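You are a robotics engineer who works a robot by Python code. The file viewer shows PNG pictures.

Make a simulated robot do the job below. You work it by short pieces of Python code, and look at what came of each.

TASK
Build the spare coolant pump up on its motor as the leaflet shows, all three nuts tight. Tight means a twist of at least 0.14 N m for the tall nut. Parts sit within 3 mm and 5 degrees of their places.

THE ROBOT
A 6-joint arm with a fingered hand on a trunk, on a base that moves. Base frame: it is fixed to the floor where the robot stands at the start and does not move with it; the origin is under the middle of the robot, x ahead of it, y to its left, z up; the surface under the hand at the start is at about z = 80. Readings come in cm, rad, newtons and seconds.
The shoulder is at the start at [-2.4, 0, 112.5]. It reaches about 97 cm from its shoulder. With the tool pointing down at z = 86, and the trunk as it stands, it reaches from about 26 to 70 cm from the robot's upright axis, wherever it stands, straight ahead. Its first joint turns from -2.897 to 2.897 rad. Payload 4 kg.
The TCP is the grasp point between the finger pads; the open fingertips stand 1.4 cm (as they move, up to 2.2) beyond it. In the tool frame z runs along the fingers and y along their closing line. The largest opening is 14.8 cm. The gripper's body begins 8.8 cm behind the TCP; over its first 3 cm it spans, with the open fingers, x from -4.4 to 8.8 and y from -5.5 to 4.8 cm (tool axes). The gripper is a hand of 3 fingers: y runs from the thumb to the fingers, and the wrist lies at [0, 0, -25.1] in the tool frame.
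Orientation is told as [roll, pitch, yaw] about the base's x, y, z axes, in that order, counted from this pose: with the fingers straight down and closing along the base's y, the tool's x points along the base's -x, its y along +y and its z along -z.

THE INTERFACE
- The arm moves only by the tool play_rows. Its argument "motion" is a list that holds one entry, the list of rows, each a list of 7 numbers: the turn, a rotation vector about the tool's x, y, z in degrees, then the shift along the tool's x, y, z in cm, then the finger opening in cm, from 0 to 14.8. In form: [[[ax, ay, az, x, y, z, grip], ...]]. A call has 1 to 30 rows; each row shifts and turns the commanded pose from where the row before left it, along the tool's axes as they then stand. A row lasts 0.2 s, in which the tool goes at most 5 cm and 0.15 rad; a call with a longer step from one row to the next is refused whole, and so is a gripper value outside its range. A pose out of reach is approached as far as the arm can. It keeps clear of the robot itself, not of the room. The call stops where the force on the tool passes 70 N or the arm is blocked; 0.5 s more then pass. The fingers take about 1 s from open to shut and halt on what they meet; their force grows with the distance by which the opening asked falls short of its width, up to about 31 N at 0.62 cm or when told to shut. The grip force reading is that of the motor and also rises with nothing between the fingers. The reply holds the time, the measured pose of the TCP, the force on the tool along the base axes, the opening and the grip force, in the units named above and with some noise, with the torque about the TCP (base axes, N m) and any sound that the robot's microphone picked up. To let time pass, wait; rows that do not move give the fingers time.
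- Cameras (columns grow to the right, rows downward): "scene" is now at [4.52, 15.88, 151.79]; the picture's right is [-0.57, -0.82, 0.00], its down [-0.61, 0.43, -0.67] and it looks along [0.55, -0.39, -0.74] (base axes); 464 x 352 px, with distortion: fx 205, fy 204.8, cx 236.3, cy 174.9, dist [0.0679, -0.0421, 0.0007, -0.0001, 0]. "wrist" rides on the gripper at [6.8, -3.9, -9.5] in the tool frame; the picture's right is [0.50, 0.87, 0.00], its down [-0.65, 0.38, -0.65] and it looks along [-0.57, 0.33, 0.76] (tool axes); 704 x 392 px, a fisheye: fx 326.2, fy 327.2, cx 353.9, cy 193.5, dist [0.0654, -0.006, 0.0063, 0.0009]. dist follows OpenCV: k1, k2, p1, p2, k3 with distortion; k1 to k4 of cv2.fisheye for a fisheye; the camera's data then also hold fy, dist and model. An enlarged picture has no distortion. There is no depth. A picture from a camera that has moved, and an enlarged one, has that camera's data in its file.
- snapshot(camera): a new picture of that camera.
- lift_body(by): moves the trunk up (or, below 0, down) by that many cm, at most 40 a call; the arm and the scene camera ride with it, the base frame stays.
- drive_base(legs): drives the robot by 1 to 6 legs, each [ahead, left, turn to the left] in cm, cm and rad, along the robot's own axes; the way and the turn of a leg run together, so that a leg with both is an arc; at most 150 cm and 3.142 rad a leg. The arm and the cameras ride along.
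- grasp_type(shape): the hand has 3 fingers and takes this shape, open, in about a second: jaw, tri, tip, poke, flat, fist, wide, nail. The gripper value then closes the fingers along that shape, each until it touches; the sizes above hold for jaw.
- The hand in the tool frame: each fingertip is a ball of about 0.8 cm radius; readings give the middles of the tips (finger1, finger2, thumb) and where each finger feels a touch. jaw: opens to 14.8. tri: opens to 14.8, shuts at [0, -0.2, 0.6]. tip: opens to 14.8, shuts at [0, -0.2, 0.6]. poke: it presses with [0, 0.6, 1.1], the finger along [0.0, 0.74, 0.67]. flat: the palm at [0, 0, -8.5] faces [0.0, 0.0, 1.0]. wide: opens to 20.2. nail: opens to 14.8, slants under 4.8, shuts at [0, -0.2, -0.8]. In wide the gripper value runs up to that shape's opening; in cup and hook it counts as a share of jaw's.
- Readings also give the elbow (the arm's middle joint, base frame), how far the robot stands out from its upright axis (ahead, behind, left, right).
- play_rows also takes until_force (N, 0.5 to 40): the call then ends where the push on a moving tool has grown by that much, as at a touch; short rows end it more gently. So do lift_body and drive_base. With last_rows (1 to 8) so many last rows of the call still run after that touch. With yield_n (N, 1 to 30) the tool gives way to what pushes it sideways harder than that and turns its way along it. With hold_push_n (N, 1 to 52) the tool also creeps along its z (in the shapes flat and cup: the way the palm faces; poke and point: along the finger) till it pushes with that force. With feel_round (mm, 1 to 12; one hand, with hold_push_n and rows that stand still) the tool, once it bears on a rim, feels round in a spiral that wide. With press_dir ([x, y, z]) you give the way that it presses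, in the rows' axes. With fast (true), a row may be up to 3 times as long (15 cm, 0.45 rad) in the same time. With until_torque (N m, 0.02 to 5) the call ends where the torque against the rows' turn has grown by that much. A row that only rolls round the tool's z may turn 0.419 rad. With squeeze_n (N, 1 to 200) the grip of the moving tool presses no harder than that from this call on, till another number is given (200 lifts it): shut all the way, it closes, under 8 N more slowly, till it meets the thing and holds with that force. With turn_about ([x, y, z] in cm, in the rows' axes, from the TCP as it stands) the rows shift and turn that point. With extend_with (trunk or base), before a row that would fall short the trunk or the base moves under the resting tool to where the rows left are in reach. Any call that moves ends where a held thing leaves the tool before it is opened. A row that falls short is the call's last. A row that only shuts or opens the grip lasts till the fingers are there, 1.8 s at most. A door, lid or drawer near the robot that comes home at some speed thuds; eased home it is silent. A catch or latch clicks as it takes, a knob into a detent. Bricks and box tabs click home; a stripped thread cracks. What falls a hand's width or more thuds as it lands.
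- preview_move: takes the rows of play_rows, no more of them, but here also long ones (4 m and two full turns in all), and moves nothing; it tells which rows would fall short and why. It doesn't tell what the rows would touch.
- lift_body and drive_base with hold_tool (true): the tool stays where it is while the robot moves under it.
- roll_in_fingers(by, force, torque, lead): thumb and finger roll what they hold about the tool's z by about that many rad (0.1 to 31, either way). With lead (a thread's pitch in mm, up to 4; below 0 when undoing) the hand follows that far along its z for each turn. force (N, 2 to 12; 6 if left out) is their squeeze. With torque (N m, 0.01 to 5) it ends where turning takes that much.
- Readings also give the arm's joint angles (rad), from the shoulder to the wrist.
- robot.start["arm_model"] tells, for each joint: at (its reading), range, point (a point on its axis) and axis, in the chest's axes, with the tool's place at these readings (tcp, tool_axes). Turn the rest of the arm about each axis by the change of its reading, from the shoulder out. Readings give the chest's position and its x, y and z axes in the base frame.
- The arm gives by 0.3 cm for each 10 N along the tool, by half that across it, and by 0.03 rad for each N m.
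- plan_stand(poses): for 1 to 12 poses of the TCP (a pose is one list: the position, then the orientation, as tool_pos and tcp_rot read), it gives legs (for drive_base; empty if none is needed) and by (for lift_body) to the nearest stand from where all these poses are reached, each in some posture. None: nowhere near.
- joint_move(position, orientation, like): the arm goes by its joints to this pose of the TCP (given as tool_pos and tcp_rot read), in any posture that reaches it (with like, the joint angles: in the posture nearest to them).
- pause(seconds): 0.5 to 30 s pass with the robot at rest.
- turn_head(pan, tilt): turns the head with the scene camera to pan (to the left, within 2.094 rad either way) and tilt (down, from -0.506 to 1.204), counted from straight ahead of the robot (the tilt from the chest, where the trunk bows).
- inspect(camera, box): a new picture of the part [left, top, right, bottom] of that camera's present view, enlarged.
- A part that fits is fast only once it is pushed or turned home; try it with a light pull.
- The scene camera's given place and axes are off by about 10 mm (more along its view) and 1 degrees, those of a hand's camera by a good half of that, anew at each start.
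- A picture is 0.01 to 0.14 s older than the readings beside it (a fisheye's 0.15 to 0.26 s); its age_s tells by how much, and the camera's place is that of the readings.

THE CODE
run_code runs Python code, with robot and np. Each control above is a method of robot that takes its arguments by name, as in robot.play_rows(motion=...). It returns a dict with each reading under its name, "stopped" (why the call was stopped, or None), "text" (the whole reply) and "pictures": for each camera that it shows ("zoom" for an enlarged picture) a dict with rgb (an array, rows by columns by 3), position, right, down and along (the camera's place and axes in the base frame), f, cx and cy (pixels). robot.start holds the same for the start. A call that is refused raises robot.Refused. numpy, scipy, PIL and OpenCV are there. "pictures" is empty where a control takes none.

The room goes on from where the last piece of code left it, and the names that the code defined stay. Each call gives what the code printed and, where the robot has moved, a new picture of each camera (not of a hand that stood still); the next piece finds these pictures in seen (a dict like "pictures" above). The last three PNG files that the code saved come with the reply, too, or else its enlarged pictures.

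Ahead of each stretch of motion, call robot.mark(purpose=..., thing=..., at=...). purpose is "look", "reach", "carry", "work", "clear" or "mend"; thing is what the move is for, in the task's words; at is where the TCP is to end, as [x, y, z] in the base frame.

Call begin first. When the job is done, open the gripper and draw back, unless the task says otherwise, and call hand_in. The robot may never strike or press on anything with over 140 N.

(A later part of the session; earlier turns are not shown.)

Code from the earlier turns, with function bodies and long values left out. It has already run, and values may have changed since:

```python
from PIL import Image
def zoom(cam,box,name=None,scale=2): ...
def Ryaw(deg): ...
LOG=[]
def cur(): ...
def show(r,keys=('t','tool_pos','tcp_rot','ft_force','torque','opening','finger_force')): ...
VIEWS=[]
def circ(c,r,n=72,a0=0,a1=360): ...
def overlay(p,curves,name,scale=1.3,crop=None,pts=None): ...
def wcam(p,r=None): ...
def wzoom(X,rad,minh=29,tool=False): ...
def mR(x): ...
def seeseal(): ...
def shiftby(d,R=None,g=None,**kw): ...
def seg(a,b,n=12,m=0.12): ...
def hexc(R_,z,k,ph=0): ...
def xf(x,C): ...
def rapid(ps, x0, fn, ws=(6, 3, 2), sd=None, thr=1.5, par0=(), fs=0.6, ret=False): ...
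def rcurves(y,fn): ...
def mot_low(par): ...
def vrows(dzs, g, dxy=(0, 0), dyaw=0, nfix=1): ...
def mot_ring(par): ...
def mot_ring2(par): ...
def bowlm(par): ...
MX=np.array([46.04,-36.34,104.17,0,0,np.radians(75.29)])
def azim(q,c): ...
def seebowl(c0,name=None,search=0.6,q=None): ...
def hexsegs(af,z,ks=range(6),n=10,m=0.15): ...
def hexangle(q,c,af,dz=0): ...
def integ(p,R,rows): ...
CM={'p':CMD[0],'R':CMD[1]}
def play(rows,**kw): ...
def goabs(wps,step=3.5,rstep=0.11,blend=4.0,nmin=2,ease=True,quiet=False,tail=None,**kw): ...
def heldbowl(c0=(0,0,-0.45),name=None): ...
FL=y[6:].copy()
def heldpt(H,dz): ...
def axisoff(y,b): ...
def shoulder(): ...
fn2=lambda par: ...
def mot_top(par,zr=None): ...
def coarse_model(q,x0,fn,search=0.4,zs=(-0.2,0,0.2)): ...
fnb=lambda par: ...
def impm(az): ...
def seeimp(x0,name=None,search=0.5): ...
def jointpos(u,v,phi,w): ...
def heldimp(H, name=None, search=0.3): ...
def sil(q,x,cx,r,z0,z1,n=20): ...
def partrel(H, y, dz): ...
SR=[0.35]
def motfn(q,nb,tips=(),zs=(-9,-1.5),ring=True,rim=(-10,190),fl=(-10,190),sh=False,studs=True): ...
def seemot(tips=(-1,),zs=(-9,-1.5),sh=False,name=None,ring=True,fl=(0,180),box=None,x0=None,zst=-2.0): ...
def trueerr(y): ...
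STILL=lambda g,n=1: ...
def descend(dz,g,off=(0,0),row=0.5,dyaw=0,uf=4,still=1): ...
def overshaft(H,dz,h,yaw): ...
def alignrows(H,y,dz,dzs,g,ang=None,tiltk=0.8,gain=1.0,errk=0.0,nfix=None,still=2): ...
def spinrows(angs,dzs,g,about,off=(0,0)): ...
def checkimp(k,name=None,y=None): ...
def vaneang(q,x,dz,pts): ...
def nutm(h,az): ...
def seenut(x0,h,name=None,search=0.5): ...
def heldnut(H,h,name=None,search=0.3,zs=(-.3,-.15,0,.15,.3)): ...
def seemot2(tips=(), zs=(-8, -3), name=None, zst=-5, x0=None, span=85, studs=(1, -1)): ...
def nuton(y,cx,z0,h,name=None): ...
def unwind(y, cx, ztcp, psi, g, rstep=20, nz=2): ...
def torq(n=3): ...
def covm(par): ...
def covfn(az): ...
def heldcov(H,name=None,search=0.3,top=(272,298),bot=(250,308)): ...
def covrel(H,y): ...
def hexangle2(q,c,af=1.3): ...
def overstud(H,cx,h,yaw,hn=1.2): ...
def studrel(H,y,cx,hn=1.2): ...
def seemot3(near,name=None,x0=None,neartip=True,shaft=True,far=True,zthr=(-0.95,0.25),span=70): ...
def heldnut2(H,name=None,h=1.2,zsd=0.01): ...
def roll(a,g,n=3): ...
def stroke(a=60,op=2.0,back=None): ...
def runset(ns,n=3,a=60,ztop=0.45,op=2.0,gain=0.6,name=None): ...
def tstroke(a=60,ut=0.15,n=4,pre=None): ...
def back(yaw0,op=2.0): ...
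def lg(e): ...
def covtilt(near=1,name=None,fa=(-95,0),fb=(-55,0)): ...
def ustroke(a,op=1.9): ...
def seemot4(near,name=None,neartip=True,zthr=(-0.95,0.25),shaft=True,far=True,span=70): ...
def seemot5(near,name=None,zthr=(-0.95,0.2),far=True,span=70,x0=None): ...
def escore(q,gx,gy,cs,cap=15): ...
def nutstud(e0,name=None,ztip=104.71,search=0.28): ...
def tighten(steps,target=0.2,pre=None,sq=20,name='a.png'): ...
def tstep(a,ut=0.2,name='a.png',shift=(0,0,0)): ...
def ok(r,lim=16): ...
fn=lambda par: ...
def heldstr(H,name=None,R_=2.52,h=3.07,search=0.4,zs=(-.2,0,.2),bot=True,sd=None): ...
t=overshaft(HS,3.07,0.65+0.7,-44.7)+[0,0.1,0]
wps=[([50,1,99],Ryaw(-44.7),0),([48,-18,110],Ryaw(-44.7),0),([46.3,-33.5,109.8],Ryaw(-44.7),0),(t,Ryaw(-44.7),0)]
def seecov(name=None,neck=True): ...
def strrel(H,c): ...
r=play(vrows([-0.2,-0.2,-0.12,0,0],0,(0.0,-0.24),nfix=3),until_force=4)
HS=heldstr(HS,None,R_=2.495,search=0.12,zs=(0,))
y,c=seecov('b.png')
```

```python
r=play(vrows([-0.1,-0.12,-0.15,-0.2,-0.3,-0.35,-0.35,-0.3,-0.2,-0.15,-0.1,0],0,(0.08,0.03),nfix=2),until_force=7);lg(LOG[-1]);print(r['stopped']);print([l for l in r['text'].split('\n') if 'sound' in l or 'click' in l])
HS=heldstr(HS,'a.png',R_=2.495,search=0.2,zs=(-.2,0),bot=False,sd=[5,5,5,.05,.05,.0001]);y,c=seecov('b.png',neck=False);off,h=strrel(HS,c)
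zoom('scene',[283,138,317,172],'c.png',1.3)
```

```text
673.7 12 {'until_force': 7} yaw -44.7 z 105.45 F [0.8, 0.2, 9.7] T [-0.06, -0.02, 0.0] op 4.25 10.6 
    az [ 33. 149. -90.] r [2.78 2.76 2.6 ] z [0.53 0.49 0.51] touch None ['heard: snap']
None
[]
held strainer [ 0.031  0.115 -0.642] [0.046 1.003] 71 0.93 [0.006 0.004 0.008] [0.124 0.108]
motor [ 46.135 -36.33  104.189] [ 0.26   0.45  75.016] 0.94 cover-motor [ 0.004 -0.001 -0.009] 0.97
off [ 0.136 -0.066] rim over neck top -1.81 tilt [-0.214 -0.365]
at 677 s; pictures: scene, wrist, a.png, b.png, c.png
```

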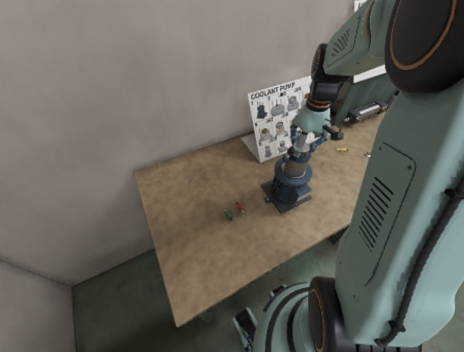

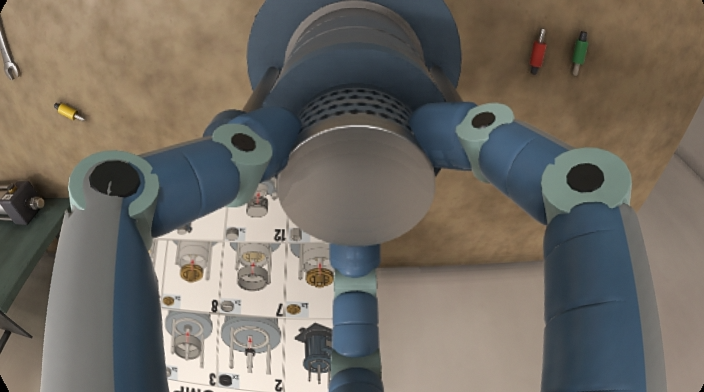

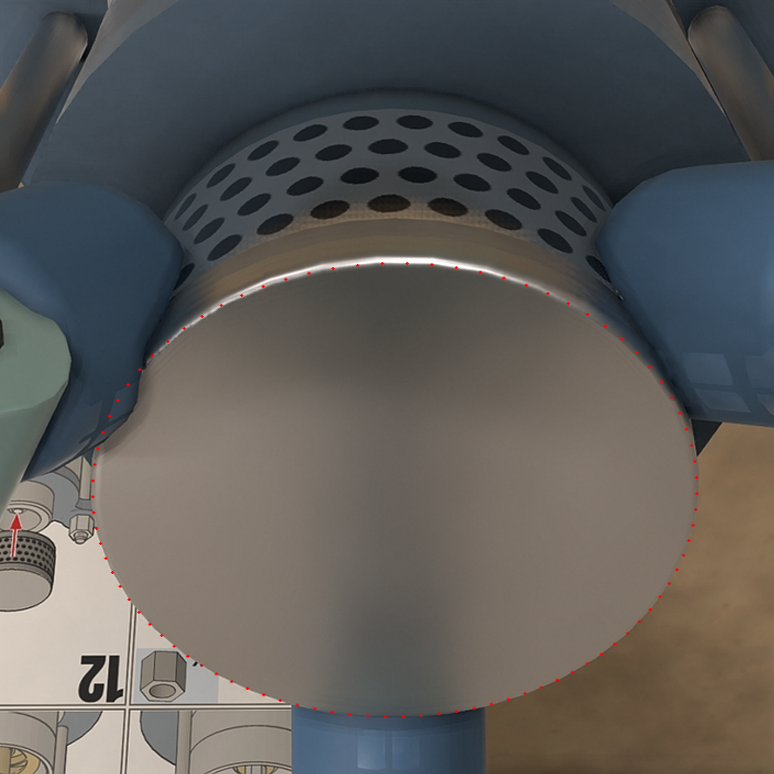

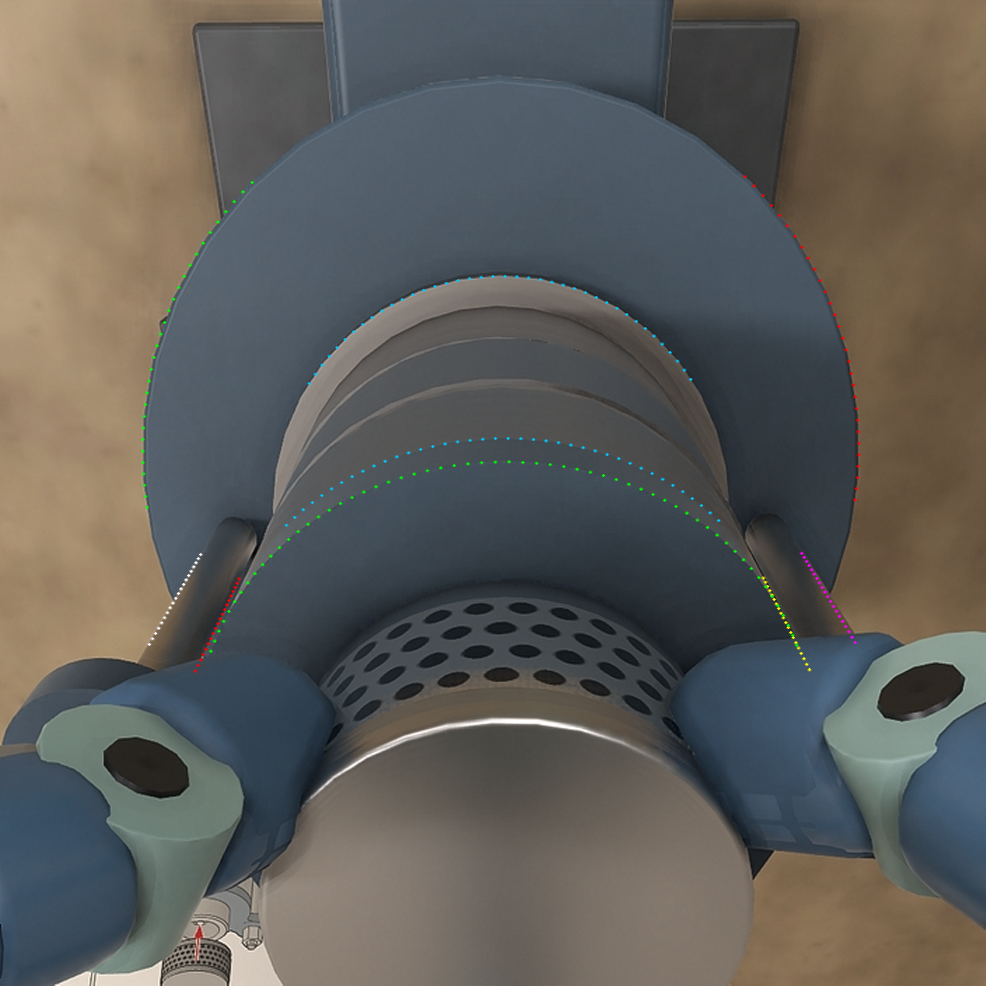

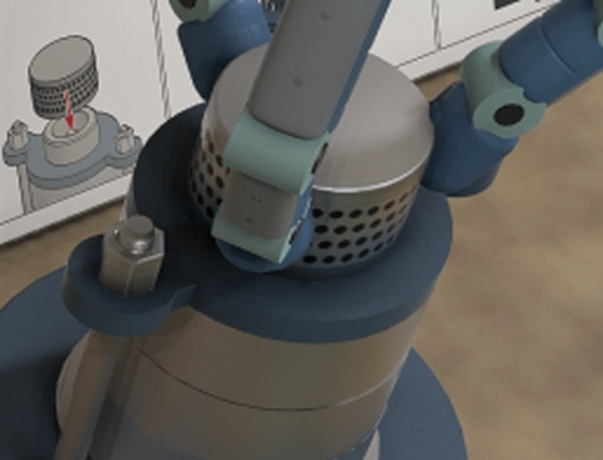

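```python
robot.mark(purpose='work',thing='strainer',at=[46.04,-36.34,105.7])
r=play([[0,0,0,0,0,-0.25,0],[0,0,0,0,0,-0.2,0],[0,0,0,0,0,-0.15,0]]+STILL(0,1));lg(LOG[-1]);print(r['stopped'])
HS=heldstr(HS,None,R_=2.495,search=0.2,zs=(0,.15,.3),bot=False,sd=[5,5,5,.05,.05,.0001]);y,c=seecov(None,neck=False);off,h=strrel(HS,c)
zoom('scene',[283,138,317,172],'c.png',1.3)
```

```text
678.0 4 {} yaw -44.7 z 105.65 F [-2.0, 0.6, 5.9] T [-0.07, 0.12, -0.02] op 4.18 9.7 
    az [ 33. 150. -90.] r [2.78 2.79 2.6 ] z [0.53 0.55 0.51] touch None []
None
held strainer [ 0.048  0.09  -0.435] [-0.286  0.798] 70 0.97 [0.006 0.004 0.008] [0.113 0.114]
motor [ 46.141 -36.33  104.151] [ 0.281  0.493 75.596] 0.94 cover-motor [ 0.005 -0.    -0.012] 0.99
off [ 0.096 -0.036] rim over neck top -1.77 tilt [-0.368 -0.025]
at 680 s; pictures: scene, wrist, c.png
```

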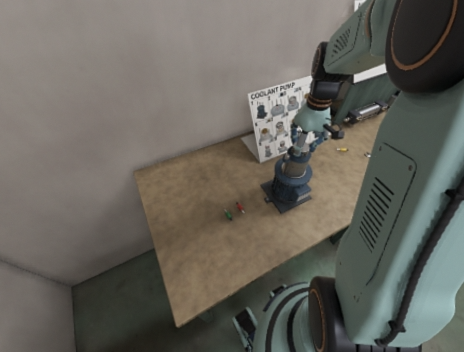

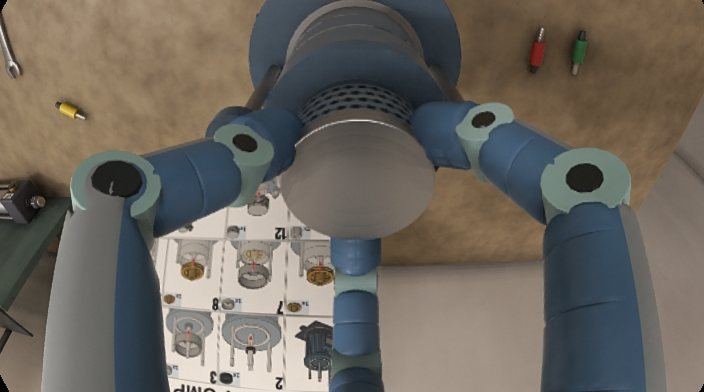

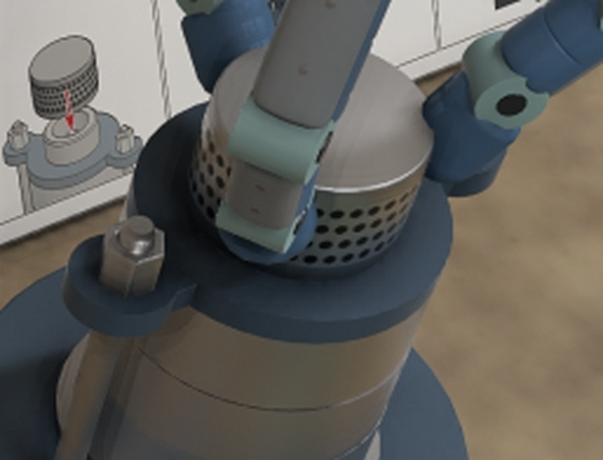

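```python
robot.mark(purpose='clear',thing='strainer',at=[47,-45,119])
r=play([[0,0,0,0,0,0,6.8]],squeeze_n=200);lg(LOG[-1])
p=CM['p']
r=goabs([([p[0],p[1],112],Ryaw(-44.7),7.5),([45.5,-41,119],Ryaw(-44.7),9)],tail=STILL(9,2))
zoom('scene',[268,128,328,212],'a.png',2.0)
z=wzoom(np.array([46.04,-36.34,101]),7.5);Image.fromarray(z['rgb']).resize((900,900),Image.LANCZOS).save('b.png')
```

```text
681.0 1 {'squeeze_n': 200} yaw -44.7 z 105.68 F [-0.2, -0.5, -0.2] T [0.0, -0.01, -0.03] op 6.81 0.0 
    az [ 29. 150. -91.] r [4.32 4.33 4.19] z [0.59 0.58 0.54] touch None []
t=682.8; tool_pos=[45.5, -41.15, 119.12]; tcp_rot=[-0.001, 0.0, -0.78]; ft_force=[-0.4, -0.6, 0.2]; torque=[-0.01, -0.02, -0.02]; opening=8.91; finger_force=0.0 | stopped: None
at 683 s; pictures: scene, wrist, a.png, b.png
```

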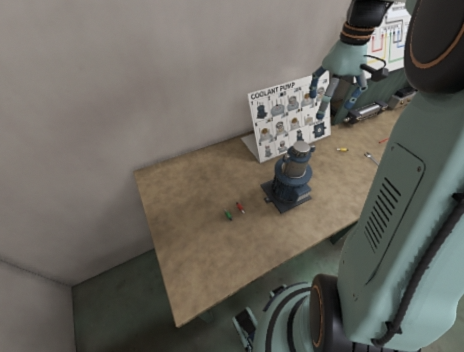

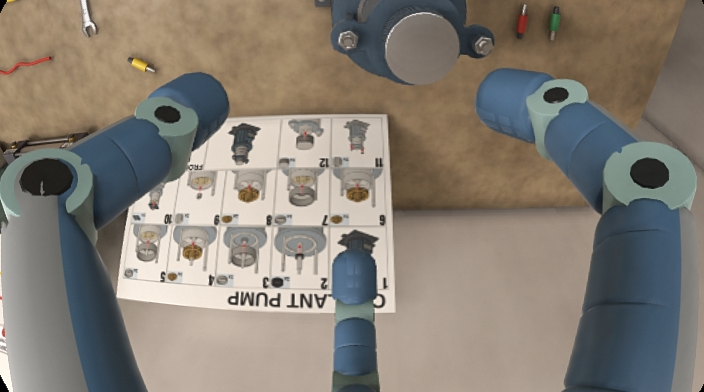

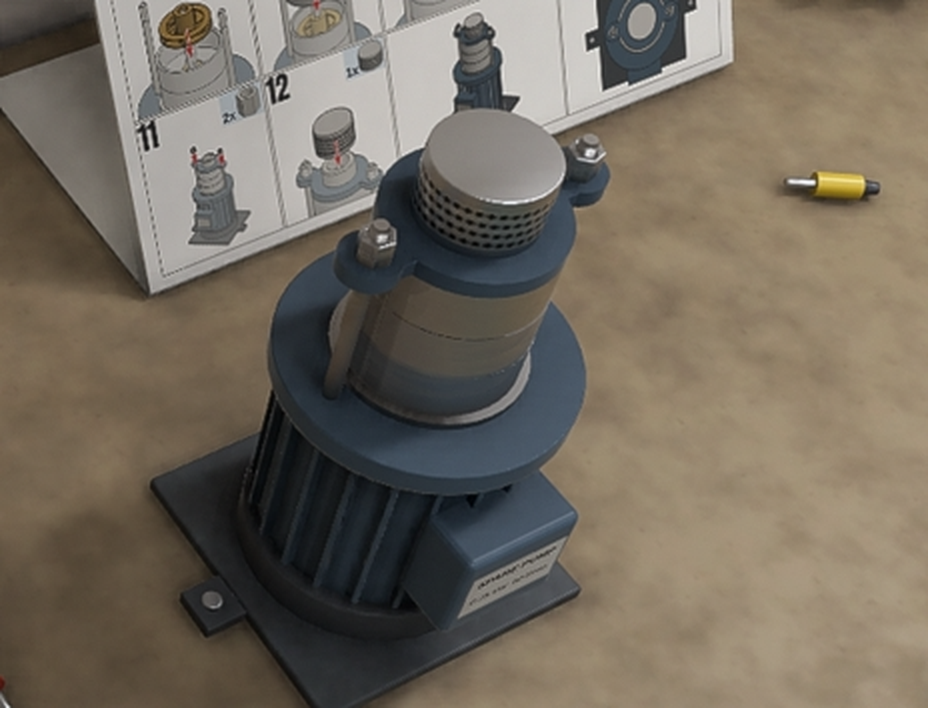

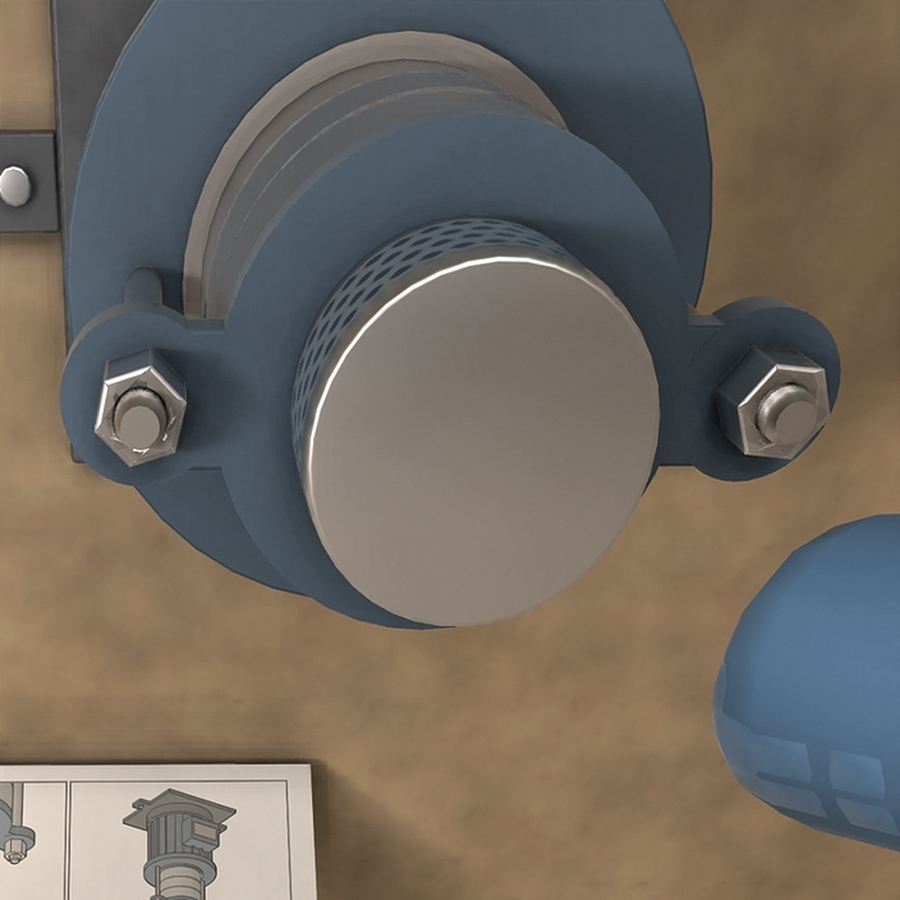

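```python
print([(e[2]['t'],l) for e in LOG for l in e[2]['text'].split('\n') if 'heard' in l])
q=wzoom(np.array([46.04,-36.34,103.5]),6.6)
f=wcam(dict(VIEWS[0]['full']));o=mR(MX).T@(f['position']-MX[:3]);az=np.degrees(np.arctan2(o[1],o[0]))
cs=[circ([5,0,.54],.3,20),circ([-5,0,.54],.3,20),circ([0,0,-1.15],3.8,50,az-70,az+30),circ([5,0,-1.15],1.3,24,-100,100),circ([-5,0,-1.15],1.3,24,80,280)]
y,info=rapid(q,coarse_model(q,MX,lambda par:cs,0.45),lambda par:cs,sd=[5,5,5,.004,.004,.01],ws=(6,4,3,2),fs=1.0);print(y[:3],np.degrees(y[3:6]),info['inl'])
s0=y.copy();s0[:3]=xf(y,np.array([[0,0,1.92]]))[0];sc=[circ([0,0,0],2.5,80)]
s,i2=rapid(q,s0,lambda par:sc,sd=[5,5,5,.01,.01,.0001],ws=(8,5,3,2),fs=1.0);print('strainer top rel. shaft tip',mR(y).T@(s[:3]-y[:3]),i2['inl'])
for cx in(5,-5):
    c=xf(y,np.array([[cx,0,0.0]]))[0];qq=wzoom(c,1.3);x=hexangle2(qq,c);print(cx,np.degrees(x[5]))
overlay(q,rcurves(y,lambda par:cs)+rcurves(s,lambda par:sc),'a.png',1.2)
```

```text
[(673.7, 'heard: snap')]
[ 46.171 -36.412 104.088] [ 0.031 -0.024 75.292] 0.98
strainer top rel. shaft tip [-0.079  0.094  2.185] 0.99
5 10.0
-5 29.999999999999996
at 683 s; pictures: a.png
```

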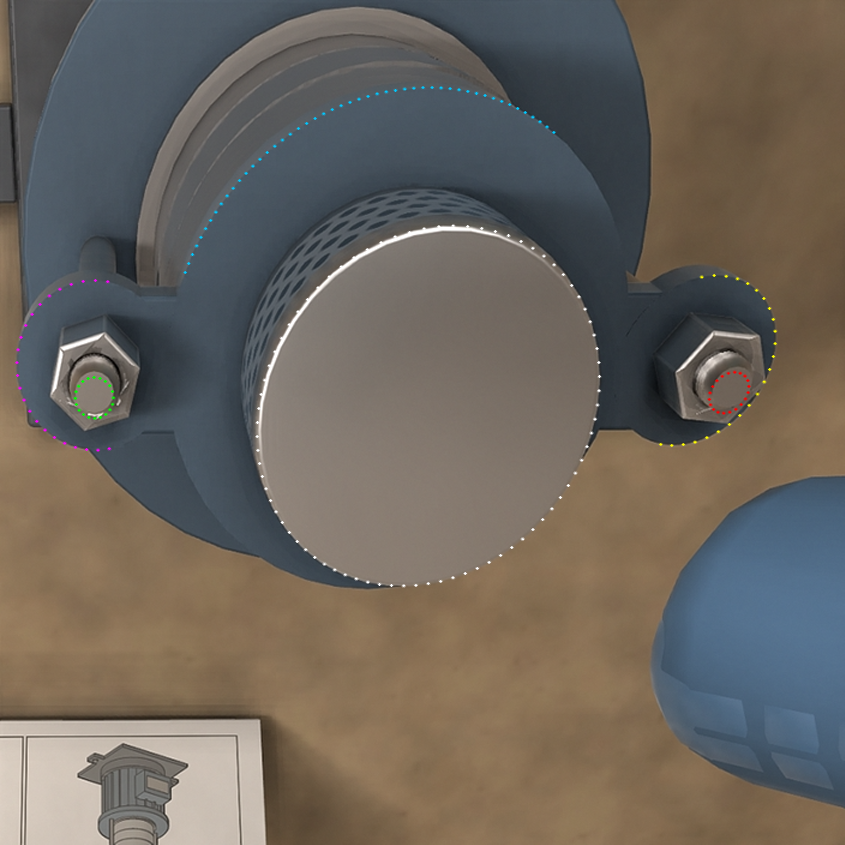

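Request:
hand_in()

```text
Handed in.
```

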